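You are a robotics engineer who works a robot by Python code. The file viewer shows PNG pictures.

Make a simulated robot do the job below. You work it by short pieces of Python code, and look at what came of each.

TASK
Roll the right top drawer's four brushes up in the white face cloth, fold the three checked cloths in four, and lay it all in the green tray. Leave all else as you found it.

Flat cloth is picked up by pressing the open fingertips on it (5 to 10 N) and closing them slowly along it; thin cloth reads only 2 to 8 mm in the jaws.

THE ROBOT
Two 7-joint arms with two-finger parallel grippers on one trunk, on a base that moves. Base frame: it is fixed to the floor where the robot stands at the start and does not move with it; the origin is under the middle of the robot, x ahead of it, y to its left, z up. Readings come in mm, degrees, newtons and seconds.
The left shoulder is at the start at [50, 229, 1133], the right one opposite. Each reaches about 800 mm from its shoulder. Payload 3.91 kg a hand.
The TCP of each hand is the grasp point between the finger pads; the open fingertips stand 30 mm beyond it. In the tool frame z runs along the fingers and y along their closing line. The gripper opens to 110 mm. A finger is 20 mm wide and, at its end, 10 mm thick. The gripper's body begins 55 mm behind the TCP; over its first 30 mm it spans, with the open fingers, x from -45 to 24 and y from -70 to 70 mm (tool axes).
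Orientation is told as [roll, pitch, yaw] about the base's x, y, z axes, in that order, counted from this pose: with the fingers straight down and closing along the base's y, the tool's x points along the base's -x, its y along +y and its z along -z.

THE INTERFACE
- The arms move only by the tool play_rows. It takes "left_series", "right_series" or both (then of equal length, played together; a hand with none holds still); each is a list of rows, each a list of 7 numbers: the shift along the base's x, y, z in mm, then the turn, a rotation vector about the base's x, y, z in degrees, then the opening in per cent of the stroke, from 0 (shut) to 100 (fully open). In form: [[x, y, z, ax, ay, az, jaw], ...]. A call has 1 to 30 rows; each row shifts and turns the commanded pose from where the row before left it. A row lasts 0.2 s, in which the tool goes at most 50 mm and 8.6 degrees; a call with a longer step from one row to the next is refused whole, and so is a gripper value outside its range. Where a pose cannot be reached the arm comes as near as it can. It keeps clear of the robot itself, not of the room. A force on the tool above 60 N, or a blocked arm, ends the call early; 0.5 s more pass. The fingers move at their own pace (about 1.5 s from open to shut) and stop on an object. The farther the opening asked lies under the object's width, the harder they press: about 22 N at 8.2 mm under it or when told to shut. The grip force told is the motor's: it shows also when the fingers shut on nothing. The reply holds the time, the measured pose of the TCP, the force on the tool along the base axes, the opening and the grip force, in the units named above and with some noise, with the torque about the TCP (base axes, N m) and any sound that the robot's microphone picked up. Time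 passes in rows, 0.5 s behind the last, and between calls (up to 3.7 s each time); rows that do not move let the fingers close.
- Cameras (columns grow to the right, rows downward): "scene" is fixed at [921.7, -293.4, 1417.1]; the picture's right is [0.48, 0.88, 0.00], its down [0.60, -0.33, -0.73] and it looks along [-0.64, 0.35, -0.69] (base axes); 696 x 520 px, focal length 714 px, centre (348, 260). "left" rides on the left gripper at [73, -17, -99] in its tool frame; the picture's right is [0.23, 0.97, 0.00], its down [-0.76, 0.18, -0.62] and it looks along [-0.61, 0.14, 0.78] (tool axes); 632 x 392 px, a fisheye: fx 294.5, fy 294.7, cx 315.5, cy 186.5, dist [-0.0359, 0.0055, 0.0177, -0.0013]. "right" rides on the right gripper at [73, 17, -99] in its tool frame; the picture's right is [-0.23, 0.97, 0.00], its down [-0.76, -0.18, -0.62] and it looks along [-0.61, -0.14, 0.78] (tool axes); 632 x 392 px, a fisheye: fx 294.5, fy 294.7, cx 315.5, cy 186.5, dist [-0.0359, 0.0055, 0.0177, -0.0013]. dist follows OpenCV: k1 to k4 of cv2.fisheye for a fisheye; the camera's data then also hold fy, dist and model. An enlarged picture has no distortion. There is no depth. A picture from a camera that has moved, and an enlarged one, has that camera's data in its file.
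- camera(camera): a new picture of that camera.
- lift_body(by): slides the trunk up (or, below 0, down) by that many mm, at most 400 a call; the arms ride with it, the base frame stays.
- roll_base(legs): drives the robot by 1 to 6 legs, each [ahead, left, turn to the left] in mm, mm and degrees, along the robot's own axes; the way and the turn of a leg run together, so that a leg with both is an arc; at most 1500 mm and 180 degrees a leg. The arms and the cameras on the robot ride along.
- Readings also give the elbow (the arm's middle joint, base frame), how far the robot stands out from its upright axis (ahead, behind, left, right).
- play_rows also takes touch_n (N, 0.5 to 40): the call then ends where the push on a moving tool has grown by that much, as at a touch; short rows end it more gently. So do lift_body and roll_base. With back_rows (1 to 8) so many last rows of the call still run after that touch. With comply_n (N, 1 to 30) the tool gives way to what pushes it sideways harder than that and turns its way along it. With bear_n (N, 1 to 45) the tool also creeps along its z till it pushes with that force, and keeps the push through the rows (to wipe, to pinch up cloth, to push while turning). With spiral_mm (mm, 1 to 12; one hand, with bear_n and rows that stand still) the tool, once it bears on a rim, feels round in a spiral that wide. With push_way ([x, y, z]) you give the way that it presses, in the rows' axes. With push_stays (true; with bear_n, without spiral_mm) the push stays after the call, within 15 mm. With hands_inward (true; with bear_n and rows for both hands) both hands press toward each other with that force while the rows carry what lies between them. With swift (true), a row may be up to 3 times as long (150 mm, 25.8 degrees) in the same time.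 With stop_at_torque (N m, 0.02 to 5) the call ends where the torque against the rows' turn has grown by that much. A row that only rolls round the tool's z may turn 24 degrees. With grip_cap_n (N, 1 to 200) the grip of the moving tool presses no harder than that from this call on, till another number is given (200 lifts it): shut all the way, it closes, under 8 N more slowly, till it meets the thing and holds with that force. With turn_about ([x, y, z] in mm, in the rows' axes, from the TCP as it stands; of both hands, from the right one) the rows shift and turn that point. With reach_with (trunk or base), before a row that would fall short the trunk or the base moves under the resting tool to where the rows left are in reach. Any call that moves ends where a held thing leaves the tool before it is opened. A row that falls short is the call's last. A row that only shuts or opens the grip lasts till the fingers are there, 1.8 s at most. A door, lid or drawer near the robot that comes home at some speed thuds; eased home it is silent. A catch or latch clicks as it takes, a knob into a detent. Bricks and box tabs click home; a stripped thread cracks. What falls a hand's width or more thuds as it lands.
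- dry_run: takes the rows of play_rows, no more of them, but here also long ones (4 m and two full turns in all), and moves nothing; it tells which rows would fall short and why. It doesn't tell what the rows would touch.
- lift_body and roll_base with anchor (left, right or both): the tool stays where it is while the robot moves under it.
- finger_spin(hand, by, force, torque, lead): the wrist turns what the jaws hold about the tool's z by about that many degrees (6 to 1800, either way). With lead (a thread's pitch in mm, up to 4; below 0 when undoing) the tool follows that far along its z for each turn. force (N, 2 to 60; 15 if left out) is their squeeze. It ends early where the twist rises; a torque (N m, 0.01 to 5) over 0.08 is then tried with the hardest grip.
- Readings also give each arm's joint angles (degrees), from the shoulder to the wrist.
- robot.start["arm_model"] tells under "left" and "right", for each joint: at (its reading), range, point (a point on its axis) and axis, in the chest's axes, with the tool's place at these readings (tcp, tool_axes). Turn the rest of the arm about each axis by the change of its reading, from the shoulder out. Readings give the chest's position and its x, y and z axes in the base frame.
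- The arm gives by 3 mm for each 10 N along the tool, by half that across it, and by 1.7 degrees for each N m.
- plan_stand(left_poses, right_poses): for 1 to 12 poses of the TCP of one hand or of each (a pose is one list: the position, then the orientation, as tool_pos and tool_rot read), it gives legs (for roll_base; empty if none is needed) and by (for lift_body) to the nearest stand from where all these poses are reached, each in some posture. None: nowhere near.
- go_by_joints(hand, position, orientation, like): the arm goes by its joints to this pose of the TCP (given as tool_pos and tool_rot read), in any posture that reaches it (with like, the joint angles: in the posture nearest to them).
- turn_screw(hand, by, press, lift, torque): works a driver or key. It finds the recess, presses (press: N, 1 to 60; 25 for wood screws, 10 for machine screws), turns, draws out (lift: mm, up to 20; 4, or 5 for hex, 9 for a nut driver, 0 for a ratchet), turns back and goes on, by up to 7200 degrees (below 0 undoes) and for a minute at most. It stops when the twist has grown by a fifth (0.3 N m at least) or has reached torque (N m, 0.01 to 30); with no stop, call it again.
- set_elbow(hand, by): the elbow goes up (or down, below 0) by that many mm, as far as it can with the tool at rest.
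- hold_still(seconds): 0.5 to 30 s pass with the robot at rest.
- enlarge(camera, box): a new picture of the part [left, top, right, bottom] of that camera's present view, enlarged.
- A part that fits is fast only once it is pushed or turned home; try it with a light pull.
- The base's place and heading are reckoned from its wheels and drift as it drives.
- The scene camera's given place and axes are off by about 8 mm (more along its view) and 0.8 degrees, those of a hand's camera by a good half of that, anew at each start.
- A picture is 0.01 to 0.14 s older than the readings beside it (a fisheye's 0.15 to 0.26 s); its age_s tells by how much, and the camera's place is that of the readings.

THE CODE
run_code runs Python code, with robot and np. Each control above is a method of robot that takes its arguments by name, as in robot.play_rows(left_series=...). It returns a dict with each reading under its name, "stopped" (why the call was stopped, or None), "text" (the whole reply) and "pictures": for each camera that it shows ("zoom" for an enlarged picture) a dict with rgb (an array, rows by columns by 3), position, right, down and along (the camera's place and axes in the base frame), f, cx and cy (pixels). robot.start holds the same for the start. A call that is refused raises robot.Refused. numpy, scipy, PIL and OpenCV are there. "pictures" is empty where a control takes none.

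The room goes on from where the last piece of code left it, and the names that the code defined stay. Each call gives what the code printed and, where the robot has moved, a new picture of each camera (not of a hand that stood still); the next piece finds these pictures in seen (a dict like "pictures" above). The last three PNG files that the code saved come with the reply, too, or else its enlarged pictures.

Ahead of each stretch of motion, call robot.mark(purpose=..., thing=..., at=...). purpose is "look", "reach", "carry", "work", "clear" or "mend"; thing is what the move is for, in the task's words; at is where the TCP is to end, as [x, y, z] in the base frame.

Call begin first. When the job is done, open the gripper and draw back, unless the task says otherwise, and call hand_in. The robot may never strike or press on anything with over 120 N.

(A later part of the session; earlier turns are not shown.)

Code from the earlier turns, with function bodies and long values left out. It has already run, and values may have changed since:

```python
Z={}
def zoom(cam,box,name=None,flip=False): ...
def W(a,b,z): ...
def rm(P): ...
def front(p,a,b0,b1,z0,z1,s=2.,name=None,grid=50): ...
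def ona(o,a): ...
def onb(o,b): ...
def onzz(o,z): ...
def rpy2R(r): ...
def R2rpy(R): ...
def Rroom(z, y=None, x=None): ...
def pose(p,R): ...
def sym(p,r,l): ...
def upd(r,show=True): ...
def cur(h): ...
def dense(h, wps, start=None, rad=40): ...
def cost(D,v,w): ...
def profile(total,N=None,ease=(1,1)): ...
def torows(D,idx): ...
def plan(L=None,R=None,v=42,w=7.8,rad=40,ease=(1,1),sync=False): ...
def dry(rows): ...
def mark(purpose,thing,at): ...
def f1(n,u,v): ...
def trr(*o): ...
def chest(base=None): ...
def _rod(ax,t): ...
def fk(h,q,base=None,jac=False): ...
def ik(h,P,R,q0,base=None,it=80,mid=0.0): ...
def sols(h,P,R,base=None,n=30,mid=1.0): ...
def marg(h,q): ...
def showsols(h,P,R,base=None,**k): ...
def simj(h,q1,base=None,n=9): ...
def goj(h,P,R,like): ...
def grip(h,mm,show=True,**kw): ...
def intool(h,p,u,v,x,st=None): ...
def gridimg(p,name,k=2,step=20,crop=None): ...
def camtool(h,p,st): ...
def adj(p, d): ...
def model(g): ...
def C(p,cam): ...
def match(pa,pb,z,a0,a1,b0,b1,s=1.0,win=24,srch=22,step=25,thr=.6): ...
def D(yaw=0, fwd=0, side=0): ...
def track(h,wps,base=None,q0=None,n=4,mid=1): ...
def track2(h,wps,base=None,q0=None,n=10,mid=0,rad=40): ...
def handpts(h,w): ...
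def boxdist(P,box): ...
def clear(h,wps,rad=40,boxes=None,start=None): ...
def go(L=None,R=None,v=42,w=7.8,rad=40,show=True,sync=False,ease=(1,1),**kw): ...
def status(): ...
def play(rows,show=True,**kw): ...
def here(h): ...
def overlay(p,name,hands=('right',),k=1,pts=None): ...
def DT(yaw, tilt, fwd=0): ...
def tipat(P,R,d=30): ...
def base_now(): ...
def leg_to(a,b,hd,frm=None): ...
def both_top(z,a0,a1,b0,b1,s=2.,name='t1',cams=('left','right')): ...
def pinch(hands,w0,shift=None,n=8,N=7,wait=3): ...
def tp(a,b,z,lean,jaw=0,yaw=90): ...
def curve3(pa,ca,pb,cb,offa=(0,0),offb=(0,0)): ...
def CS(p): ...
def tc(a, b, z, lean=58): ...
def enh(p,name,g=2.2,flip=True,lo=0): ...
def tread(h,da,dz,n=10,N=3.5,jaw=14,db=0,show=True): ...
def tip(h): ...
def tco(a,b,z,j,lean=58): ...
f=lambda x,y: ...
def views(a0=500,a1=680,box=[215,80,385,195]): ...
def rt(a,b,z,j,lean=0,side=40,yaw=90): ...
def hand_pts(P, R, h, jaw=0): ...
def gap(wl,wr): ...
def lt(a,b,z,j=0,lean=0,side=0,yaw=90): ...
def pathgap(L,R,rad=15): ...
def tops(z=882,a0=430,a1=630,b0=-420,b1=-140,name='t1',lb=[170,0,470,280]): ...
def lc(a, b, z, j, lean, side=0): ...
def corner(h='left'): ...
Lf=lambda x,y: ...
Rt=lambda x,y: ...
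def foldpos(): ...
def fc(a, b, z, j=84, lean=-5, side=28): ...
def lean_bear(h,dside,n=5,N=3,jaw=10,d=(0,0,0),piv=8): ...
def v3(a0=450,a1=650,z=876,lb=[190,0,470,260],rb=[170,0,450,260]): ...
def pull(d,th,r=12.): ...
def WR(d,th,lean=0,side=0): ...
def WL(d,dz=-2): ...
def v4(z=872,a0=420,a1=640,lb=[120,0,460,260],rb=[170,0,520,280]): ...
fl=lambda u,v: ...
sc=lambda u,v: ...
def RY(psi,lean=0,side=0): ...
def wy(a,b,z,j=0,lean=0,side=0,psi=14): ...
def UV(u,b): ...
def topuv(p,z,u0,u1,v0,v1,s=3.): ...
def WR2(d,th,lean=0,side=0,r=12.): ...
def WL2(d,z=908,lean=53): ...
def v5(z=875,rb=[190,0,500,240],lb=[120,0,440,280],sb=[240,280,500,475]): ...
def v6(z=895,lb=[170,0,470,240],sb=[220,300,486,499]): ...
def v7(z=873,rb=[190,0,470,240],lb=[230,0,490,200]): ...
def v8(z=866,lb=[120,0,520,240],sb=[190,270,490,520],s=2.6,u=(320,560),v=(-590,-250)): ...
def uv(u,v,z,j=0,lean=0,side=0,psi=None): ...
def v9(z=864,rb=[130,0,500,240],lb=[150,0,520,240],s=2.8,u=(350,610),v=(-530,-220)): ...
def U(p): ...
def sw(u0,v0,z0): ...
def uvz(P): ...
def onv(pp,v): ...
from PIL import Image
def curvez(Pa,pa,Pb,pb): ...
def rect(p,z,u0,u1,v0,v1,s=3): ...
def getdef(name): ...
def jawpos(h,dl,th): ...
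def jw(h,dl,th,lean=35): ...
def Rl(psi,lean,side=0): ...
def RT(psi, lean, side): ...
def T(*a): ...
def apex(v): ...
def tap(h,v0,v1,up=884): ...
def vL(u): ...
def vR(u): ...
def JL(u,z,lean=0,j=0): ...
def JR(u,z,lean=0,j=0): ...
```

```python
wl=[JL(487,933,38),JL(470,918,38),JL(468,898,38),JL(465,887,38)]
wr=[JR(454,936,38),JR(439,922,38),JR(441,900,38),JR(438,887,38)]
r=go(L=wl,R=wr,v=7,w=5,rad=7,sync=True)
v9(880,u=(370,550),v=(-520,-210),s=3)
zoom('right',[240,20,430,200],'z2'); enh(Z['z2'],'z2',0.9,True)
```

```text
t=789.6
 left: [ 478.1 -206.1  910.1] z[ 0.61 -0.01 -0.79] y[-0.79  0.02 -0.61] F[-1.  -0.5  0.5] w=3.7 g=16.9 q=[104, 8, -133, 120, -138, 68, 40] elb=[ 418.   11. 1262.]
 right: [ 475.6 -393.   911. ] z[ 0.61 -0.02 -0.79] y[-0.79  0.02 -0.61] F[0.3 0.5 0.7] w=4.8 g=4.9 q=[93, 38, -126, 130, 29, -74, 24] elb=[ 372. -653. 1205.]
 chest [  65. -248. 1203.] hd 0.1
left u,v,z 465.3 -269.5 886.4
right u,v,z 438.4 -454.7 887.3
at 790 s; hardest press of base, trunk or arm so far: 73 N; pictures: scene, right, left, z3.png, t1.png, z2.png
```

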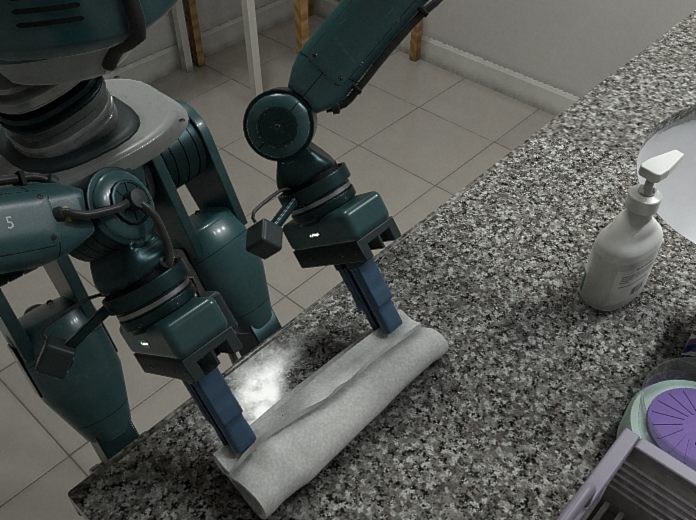

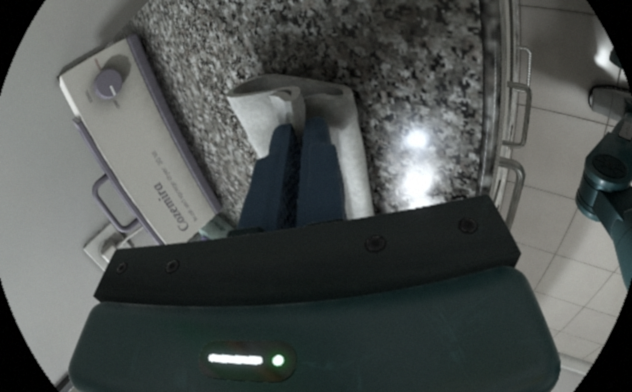

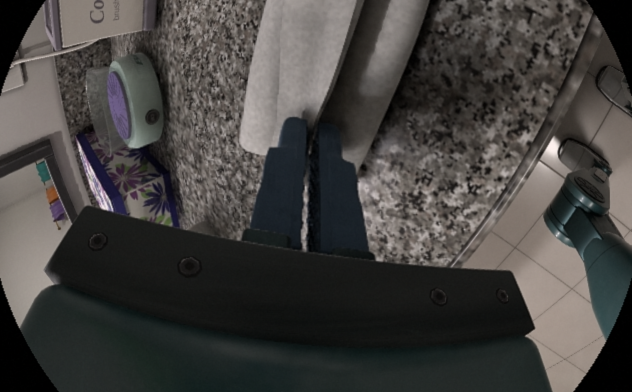

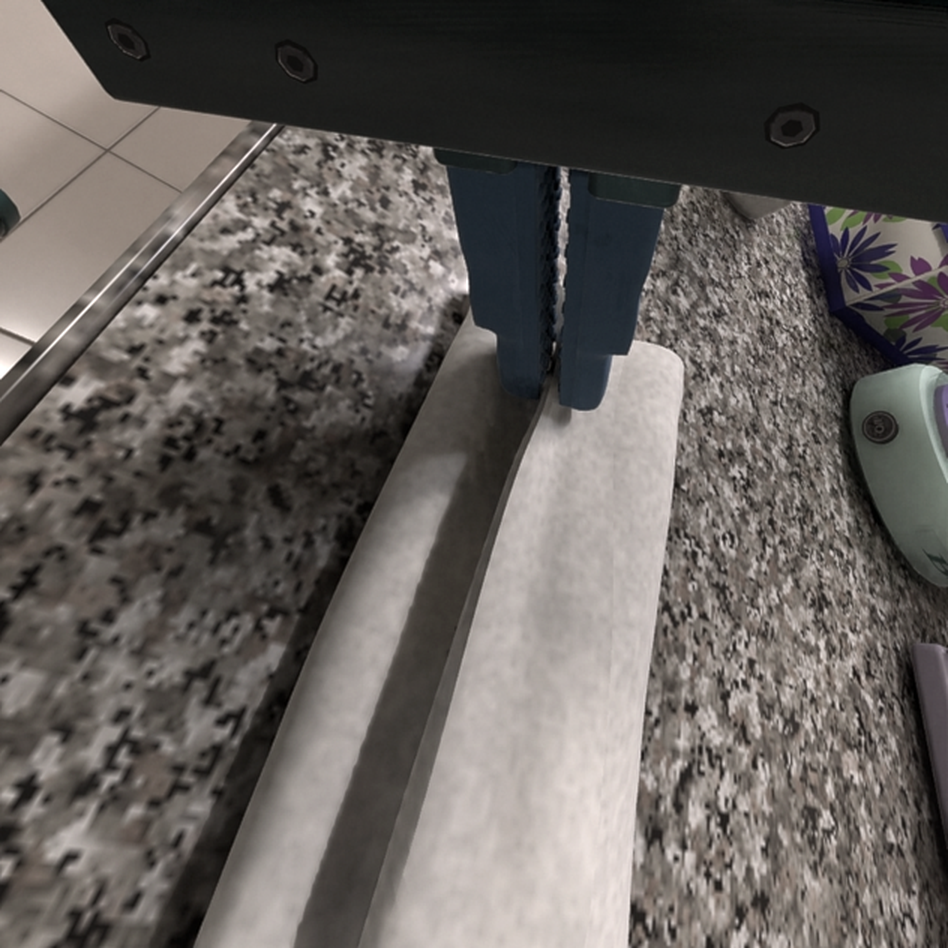

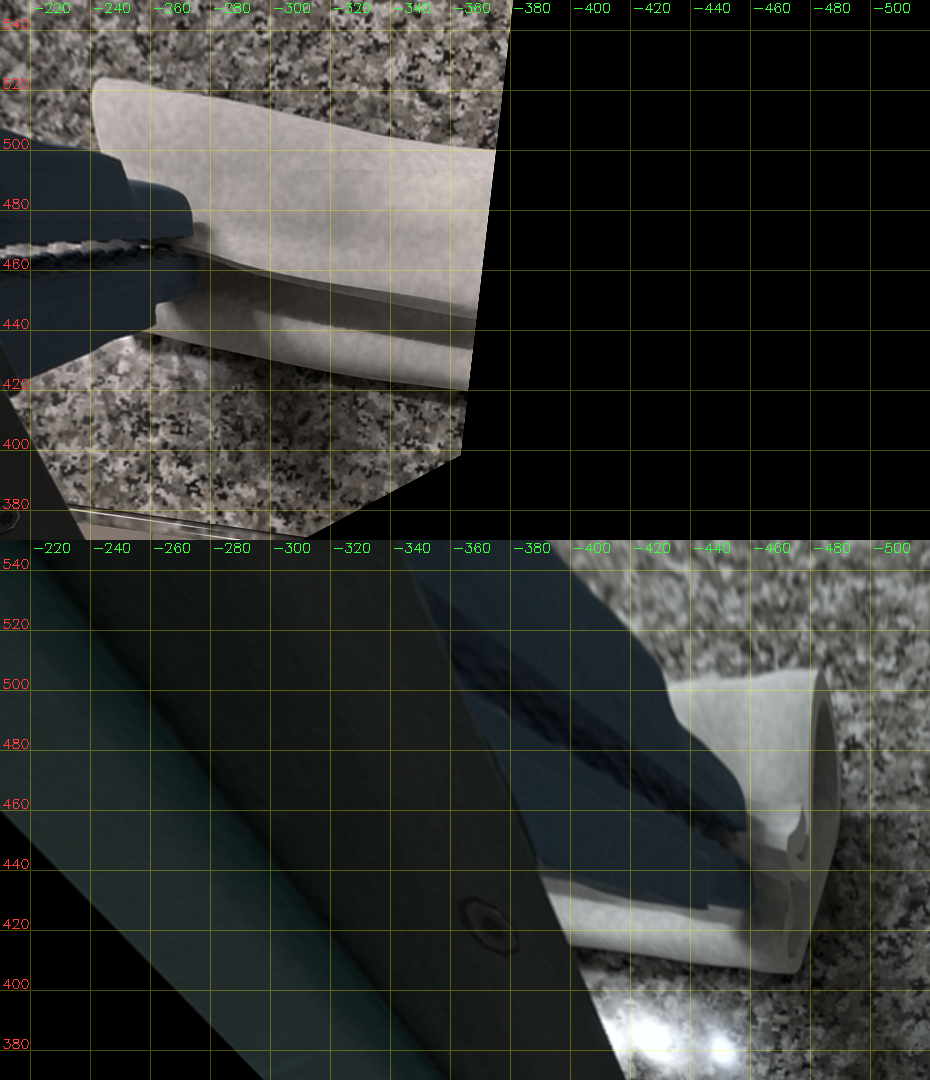

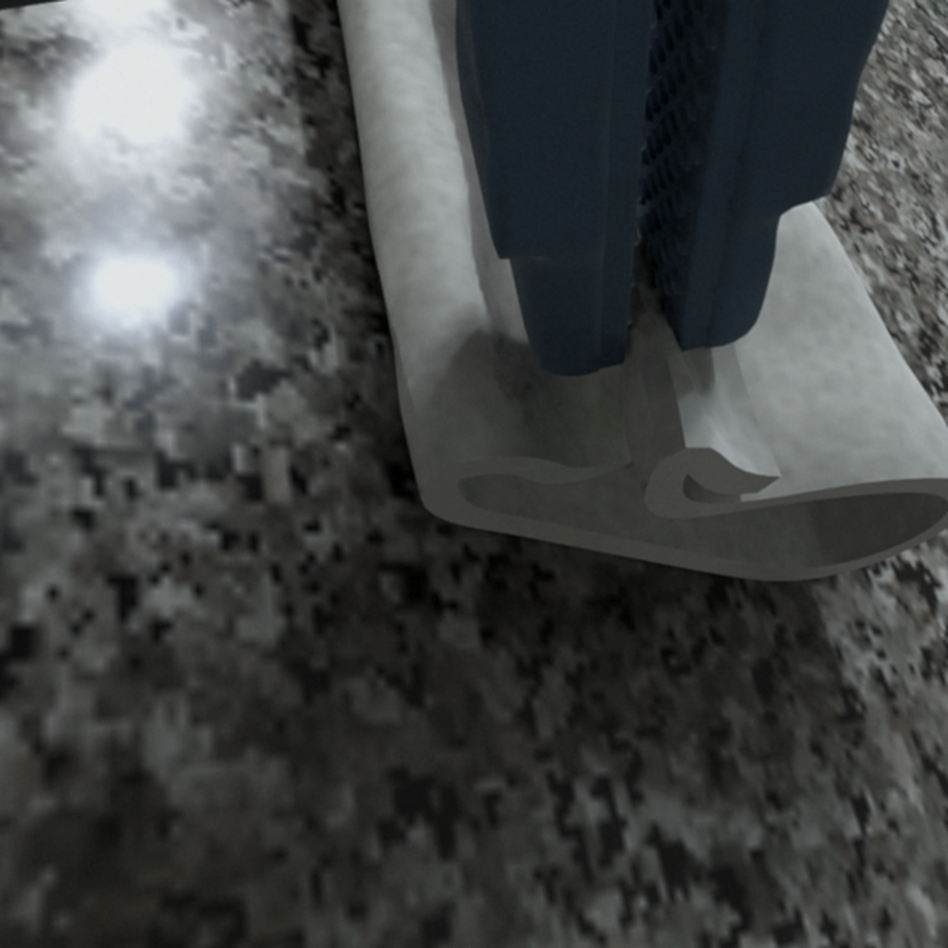

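```python
r=go(L=[JL(450,889,38)],R=[JR(420,889,38)],v=5,w=5,sync=True)
v9(875,u=(370,550),v=(-520,-210),s=3)
zoom('right',[215,20,405,200],'z2'); enh(Z['z2'],'z2',1.0,True)
```

```text
t=791.1
 left: [ 462.8 -205.5  913.4] z[ 0.62 -0.02 -0.79] y[-0.79  0.02 -0.62] F[-0.8 -0.5  0.1] w=3.7 g=17.3 q=[104, 8, -132, 123, -139, 70, 42] elb=[ 417.   10. 1262.]
 right: [ 456.  -391.6  912.5] z[ 0.62 -0.02 -0.79] y[-0.79  0.02 -0.62] F[0.9 0.3 0.1] w=4.8 g=5.2 q=[92, 38, -126, 133, 27, -77, 26] elb=[ 371. -653. 1200.]
 chest [  65. -248. 1203.] hd 0.1
left u,v,z 450.3 -267.2 889.8
right u,v,z 419.3 -450.7 888.9
at 791 s; hardest press of base, trunk or arm so far: 73 N; pictures: scene, right, left, z3.png, t1.png, z2.png
```

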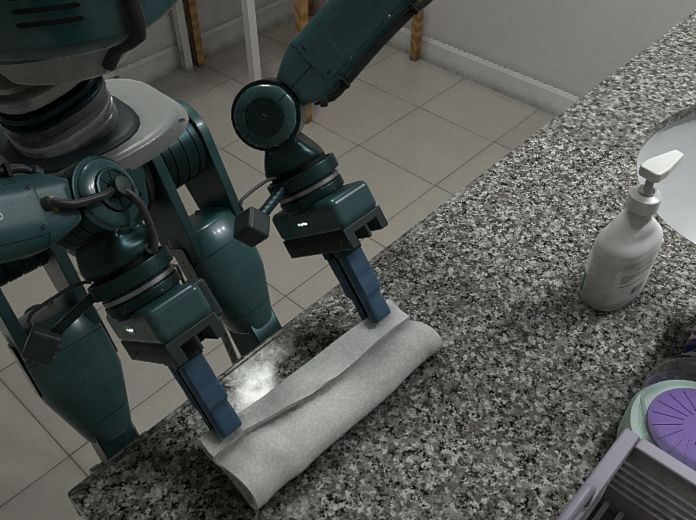

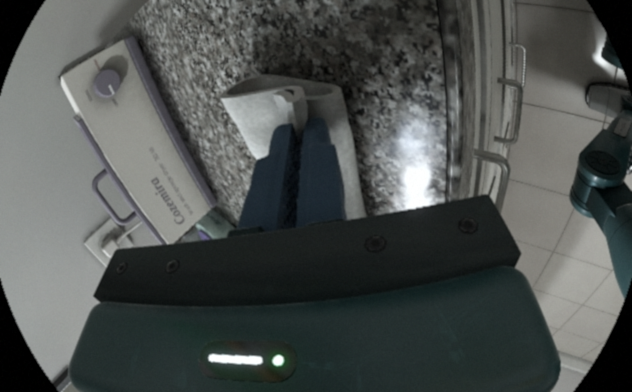

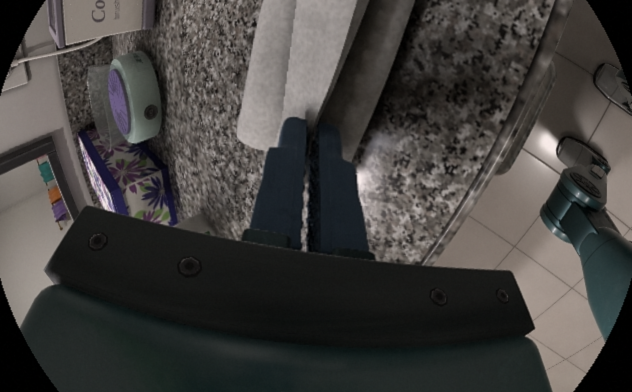

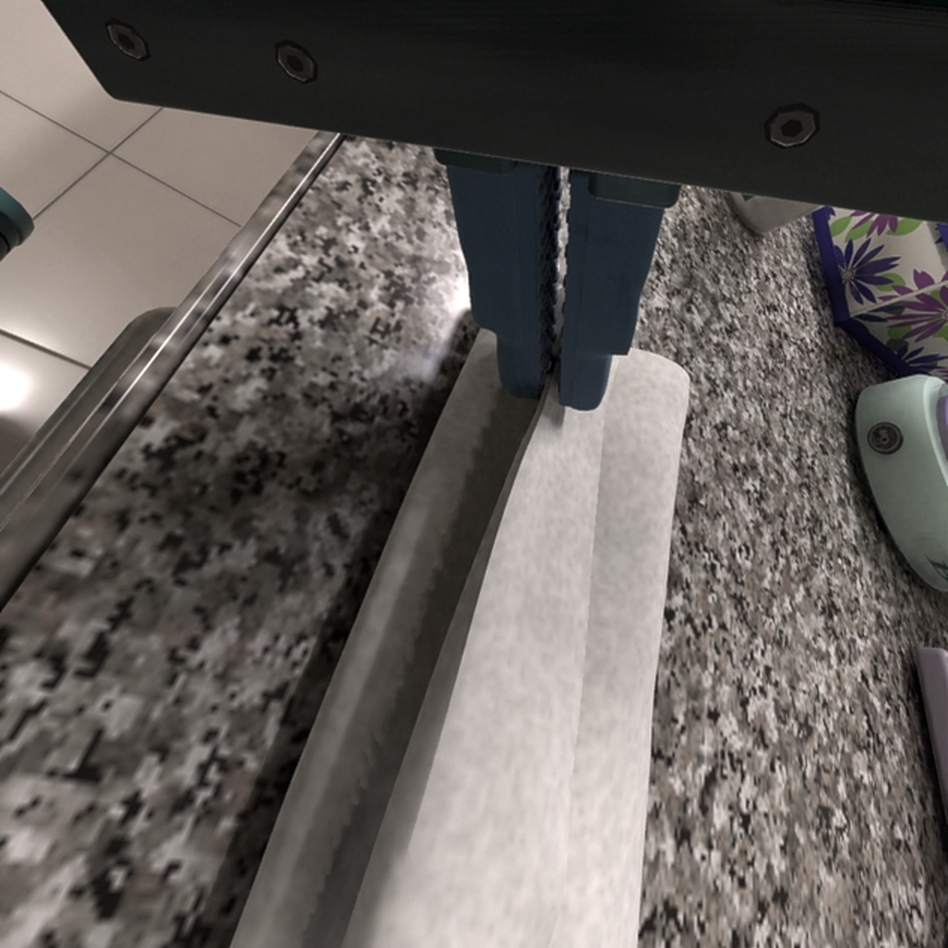

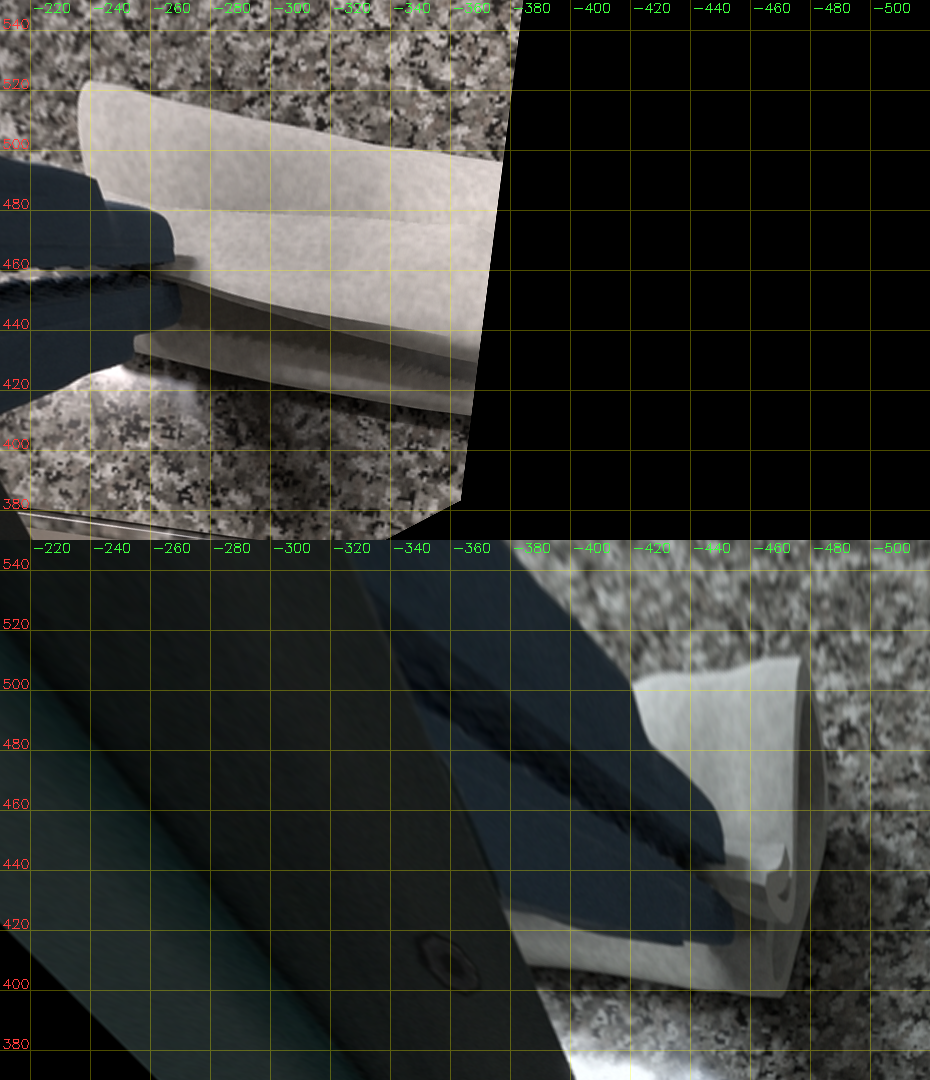

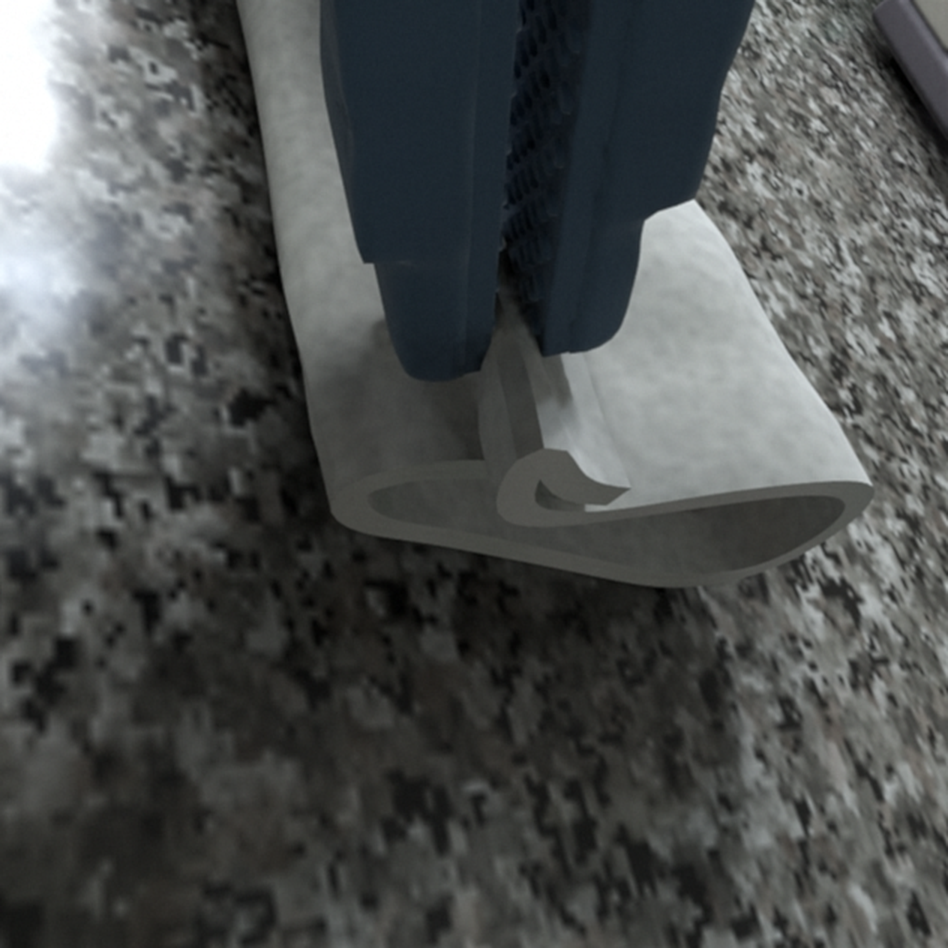

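```python
zoom('scene',[190,280,470,520],'s1')
im=topuv(Z['s1'],874,370,550,-520,-210,3); Image.fromarray(im).save('t2.png')
zoom('scene',[190,420,290,520],'s2')
```

```text
at 791 s; hardest press of base, trunk or arm so far: 73 N; pictures: s1.png, t2.png, s2.png
```

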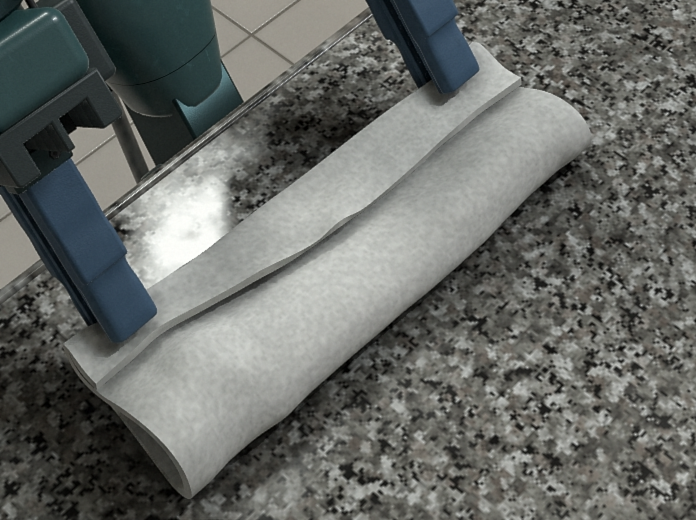

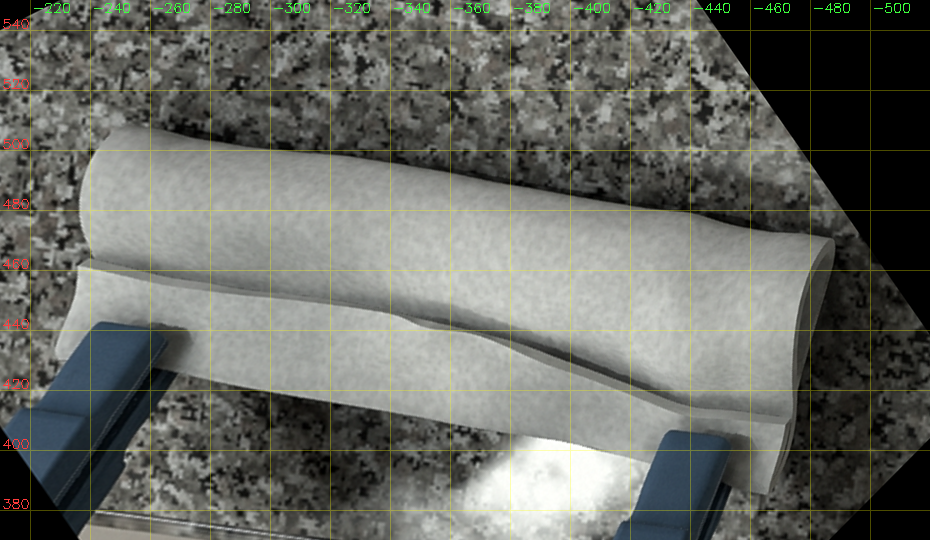

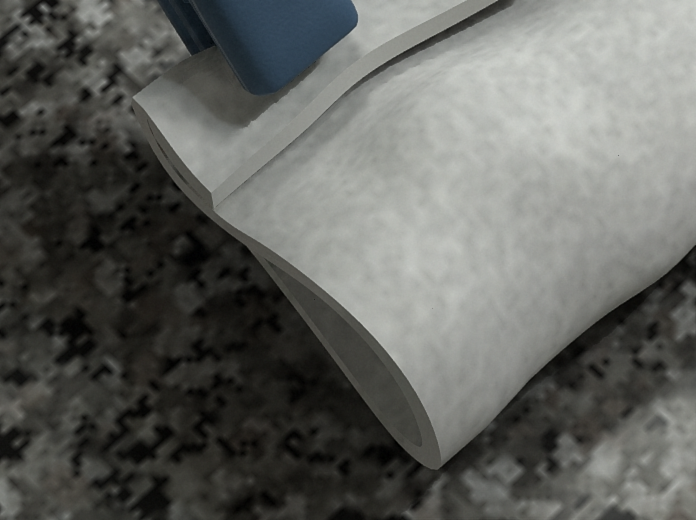

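```python
r=go(L=[JL(436,888,38)],R=[JR(403,887,38)],v=5,w=5,sync=True)
v9(875,u=(360,540),v=(-520,-210),s=3)
zoom('right',[215,20,405,200],'z2'); enh(Z['z2'],'z2',1.1,True)
zoom('scene',[170,270,450,510],'s1')
im=topuv(Z['s1'],874,360,540,-520,-210,3); Image.fromarray(im).save('t2.png')
```

```text
t=792.8
 left: [ 447.9 -205.9  911.8] z[ 0.62 -0.02 -0.79] y[-0.79  0.02 -0.62] F[-1.  -0.7  0.1] w=3.7 g=17.0 q=[103, 7, -133, 125, -139, 72, 45] elb=[ 419.    4. 1261.]
 right: [ 440.  -392.3  910.3] z[ 0.62 -0.02 -0.78] y[-0.78  0.02 -0.62] F[0.9 0.7 0. ] w=4.8 g=5.0 q=[91, 38, -127, 136, 25, -80, 27] elb=[ 371. -654. 1194.]
 chest [  65. -248. 1202.] hd 0.1
left u,v,z 435.5 -265.6 888.2
right u,v,z 403.3 -449.3 886.8
at 793 s; hardest press of base, trunk or arm so far: 73 N; pictures: scene, right, left, z2.png, s1.png, t2.png
```

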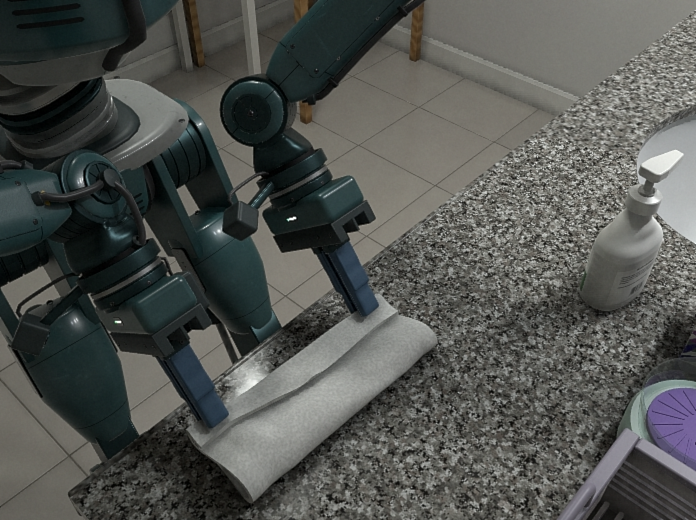

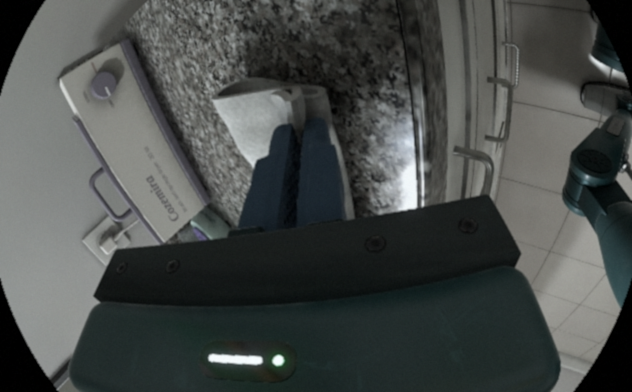

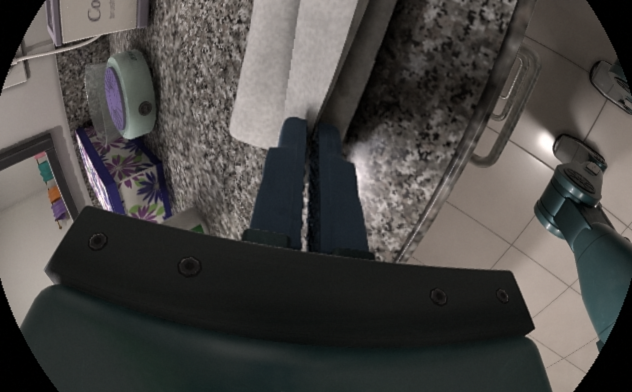

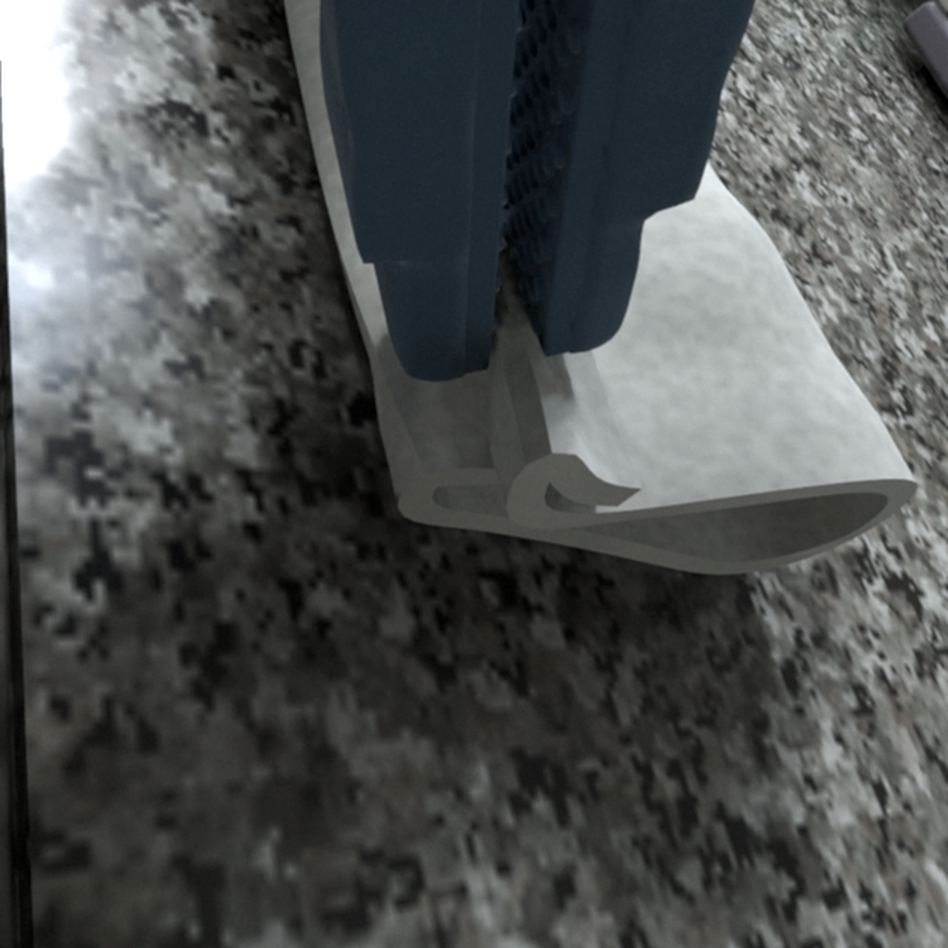

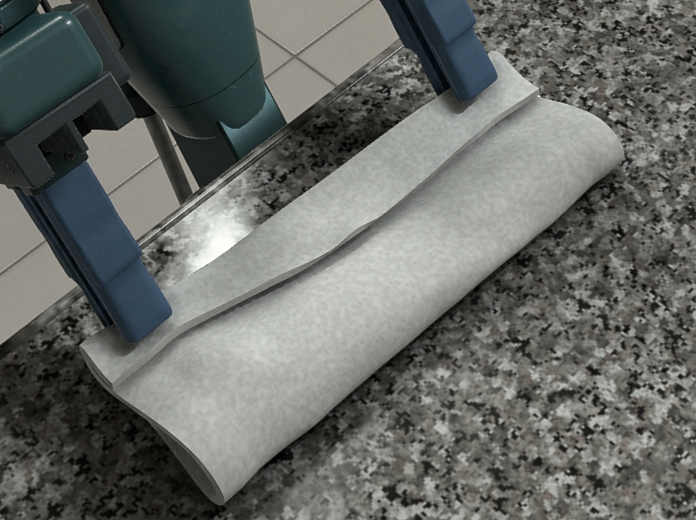

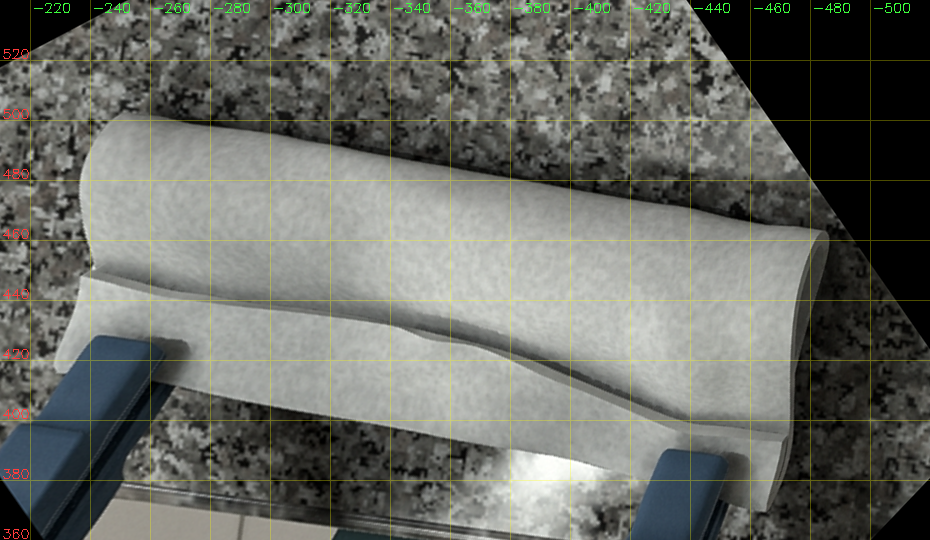

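```python
v9(872,u=(360,540),v=(-520,-210),s=3)
```

```text
left u,v,z 435.5 -265.6 888.2
right u,v,z 403.3 -449.3 886.8
at 793 s; hardest press of base, trunk or arm so far: 73 N; pictures: z1.png, z3.png, t1.png
```

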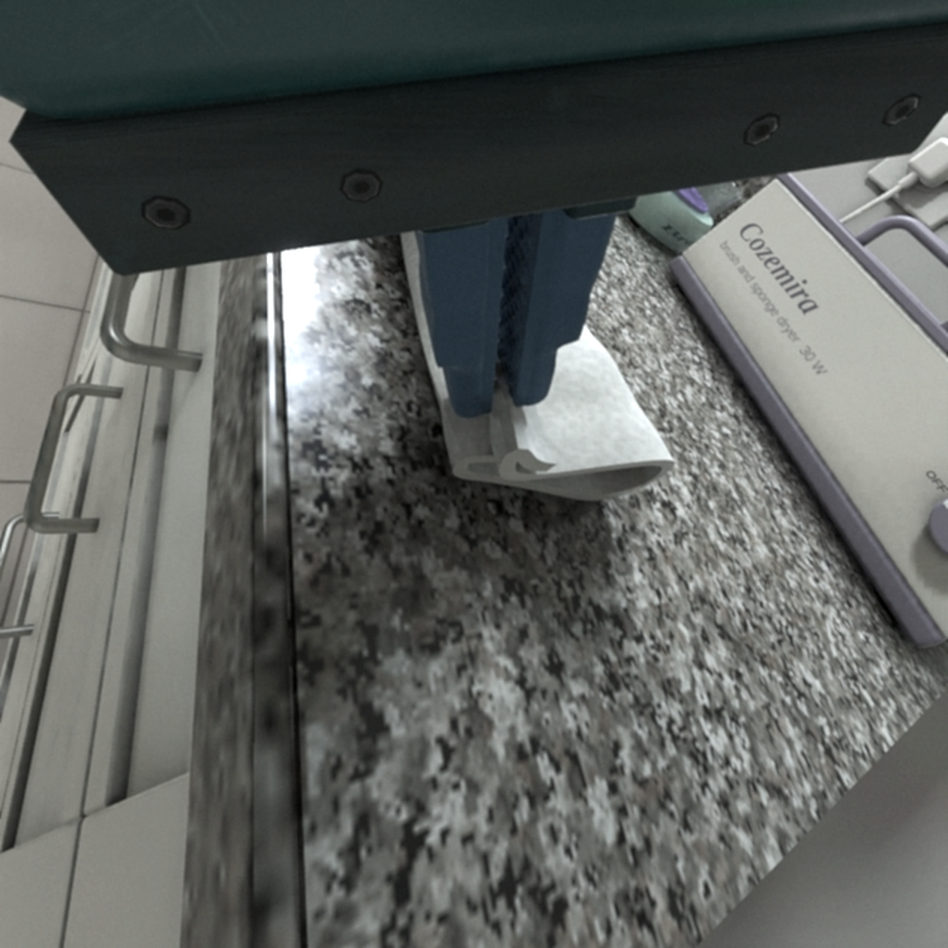

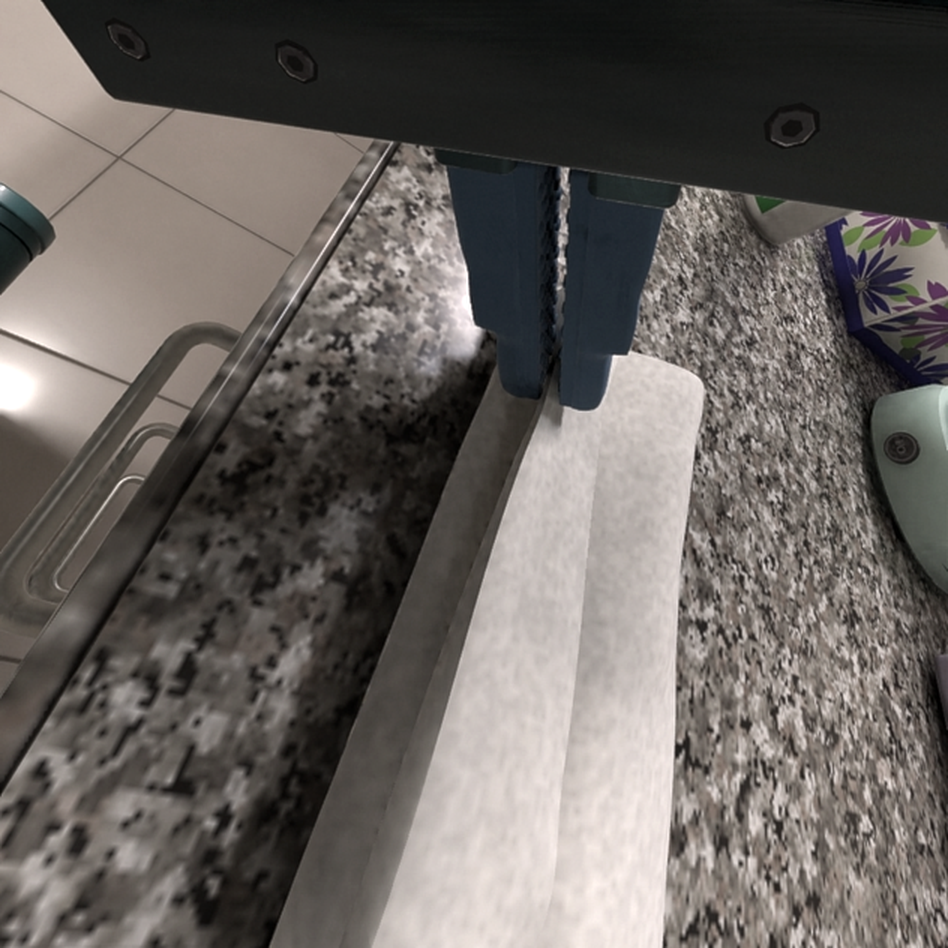

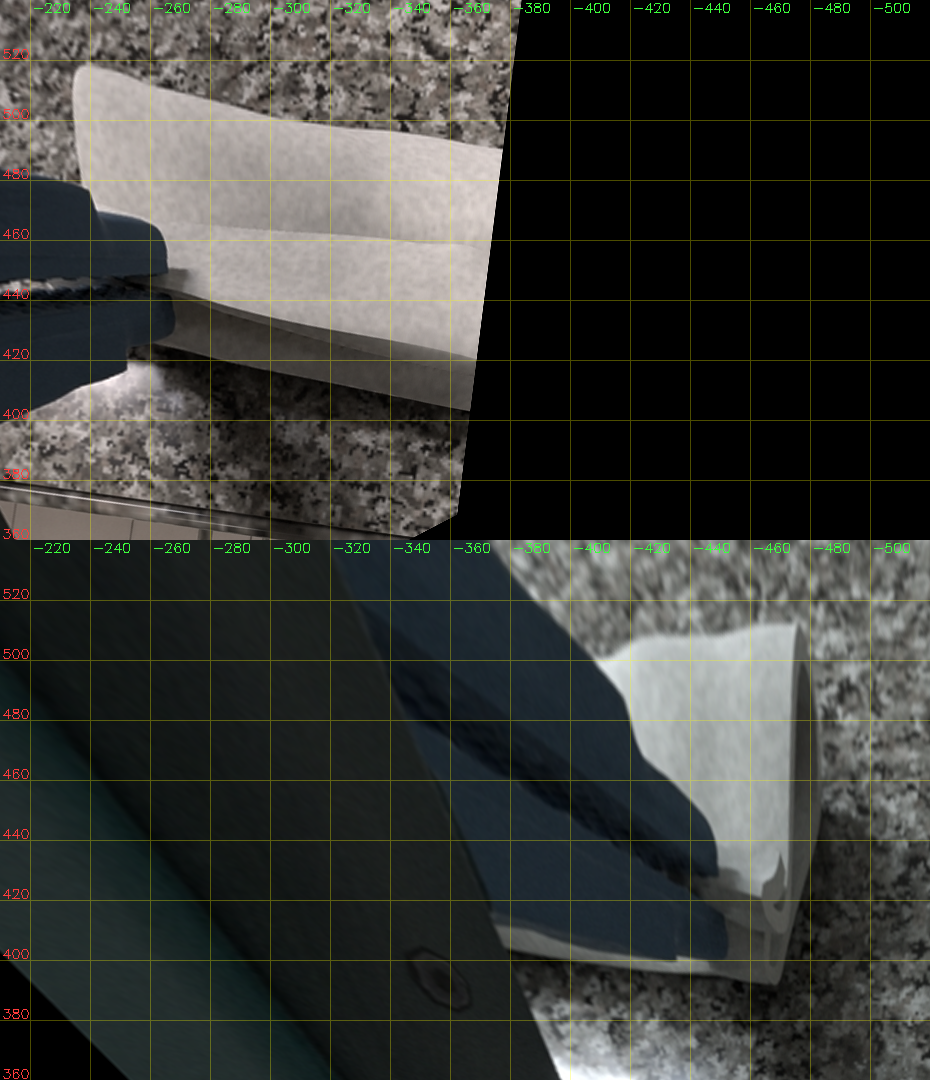

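```python
r=go(L=[JL(444,896,38),JL(461,900,38)],R=[JR(410,896,38),JR(425,901,38)],v=6,w=5,rad=8,sync=True)
v9(872,u=(360,540),v=(-520,-210),s=3)
zoom('right',[225,20,415,200],'z2'); enh(Z['z2'],'z2',1.1,True)
```

```text
t=794.6
 left: [ 474.1 -206.   923.4] z[ 0.61 -0.01 -0.79] y[-0.79  0.02 -0.61] F[-1.1 -0.6  0.3] w=3.7 g=16.9 q=[106, 9, -132, 122, -136, 68, 40] elb=[ 416.   14. 1274.]
 right: [ 462.5 -392.   924.7] z[ 0.61 -0.01 -0.79] y[-0.79  0.02 -0.61] F[ 0.5  0.6 -0.1] w=4.8 g=4.8 q=[95, 38, -125, 133, 31, -76, 24] elb=[ 368. -657. 1211.]
 chest [  65. -248. 1203.] hd 0.1
left u,v,z 461.3 -268.9 899.7
right u,v,z 425.5 -451.8 900.9
at 795 s; hardest press of base, trunk or arm so far: 73 N; pictures: scene, right, left, z3.png, t1.png, z2.png
```

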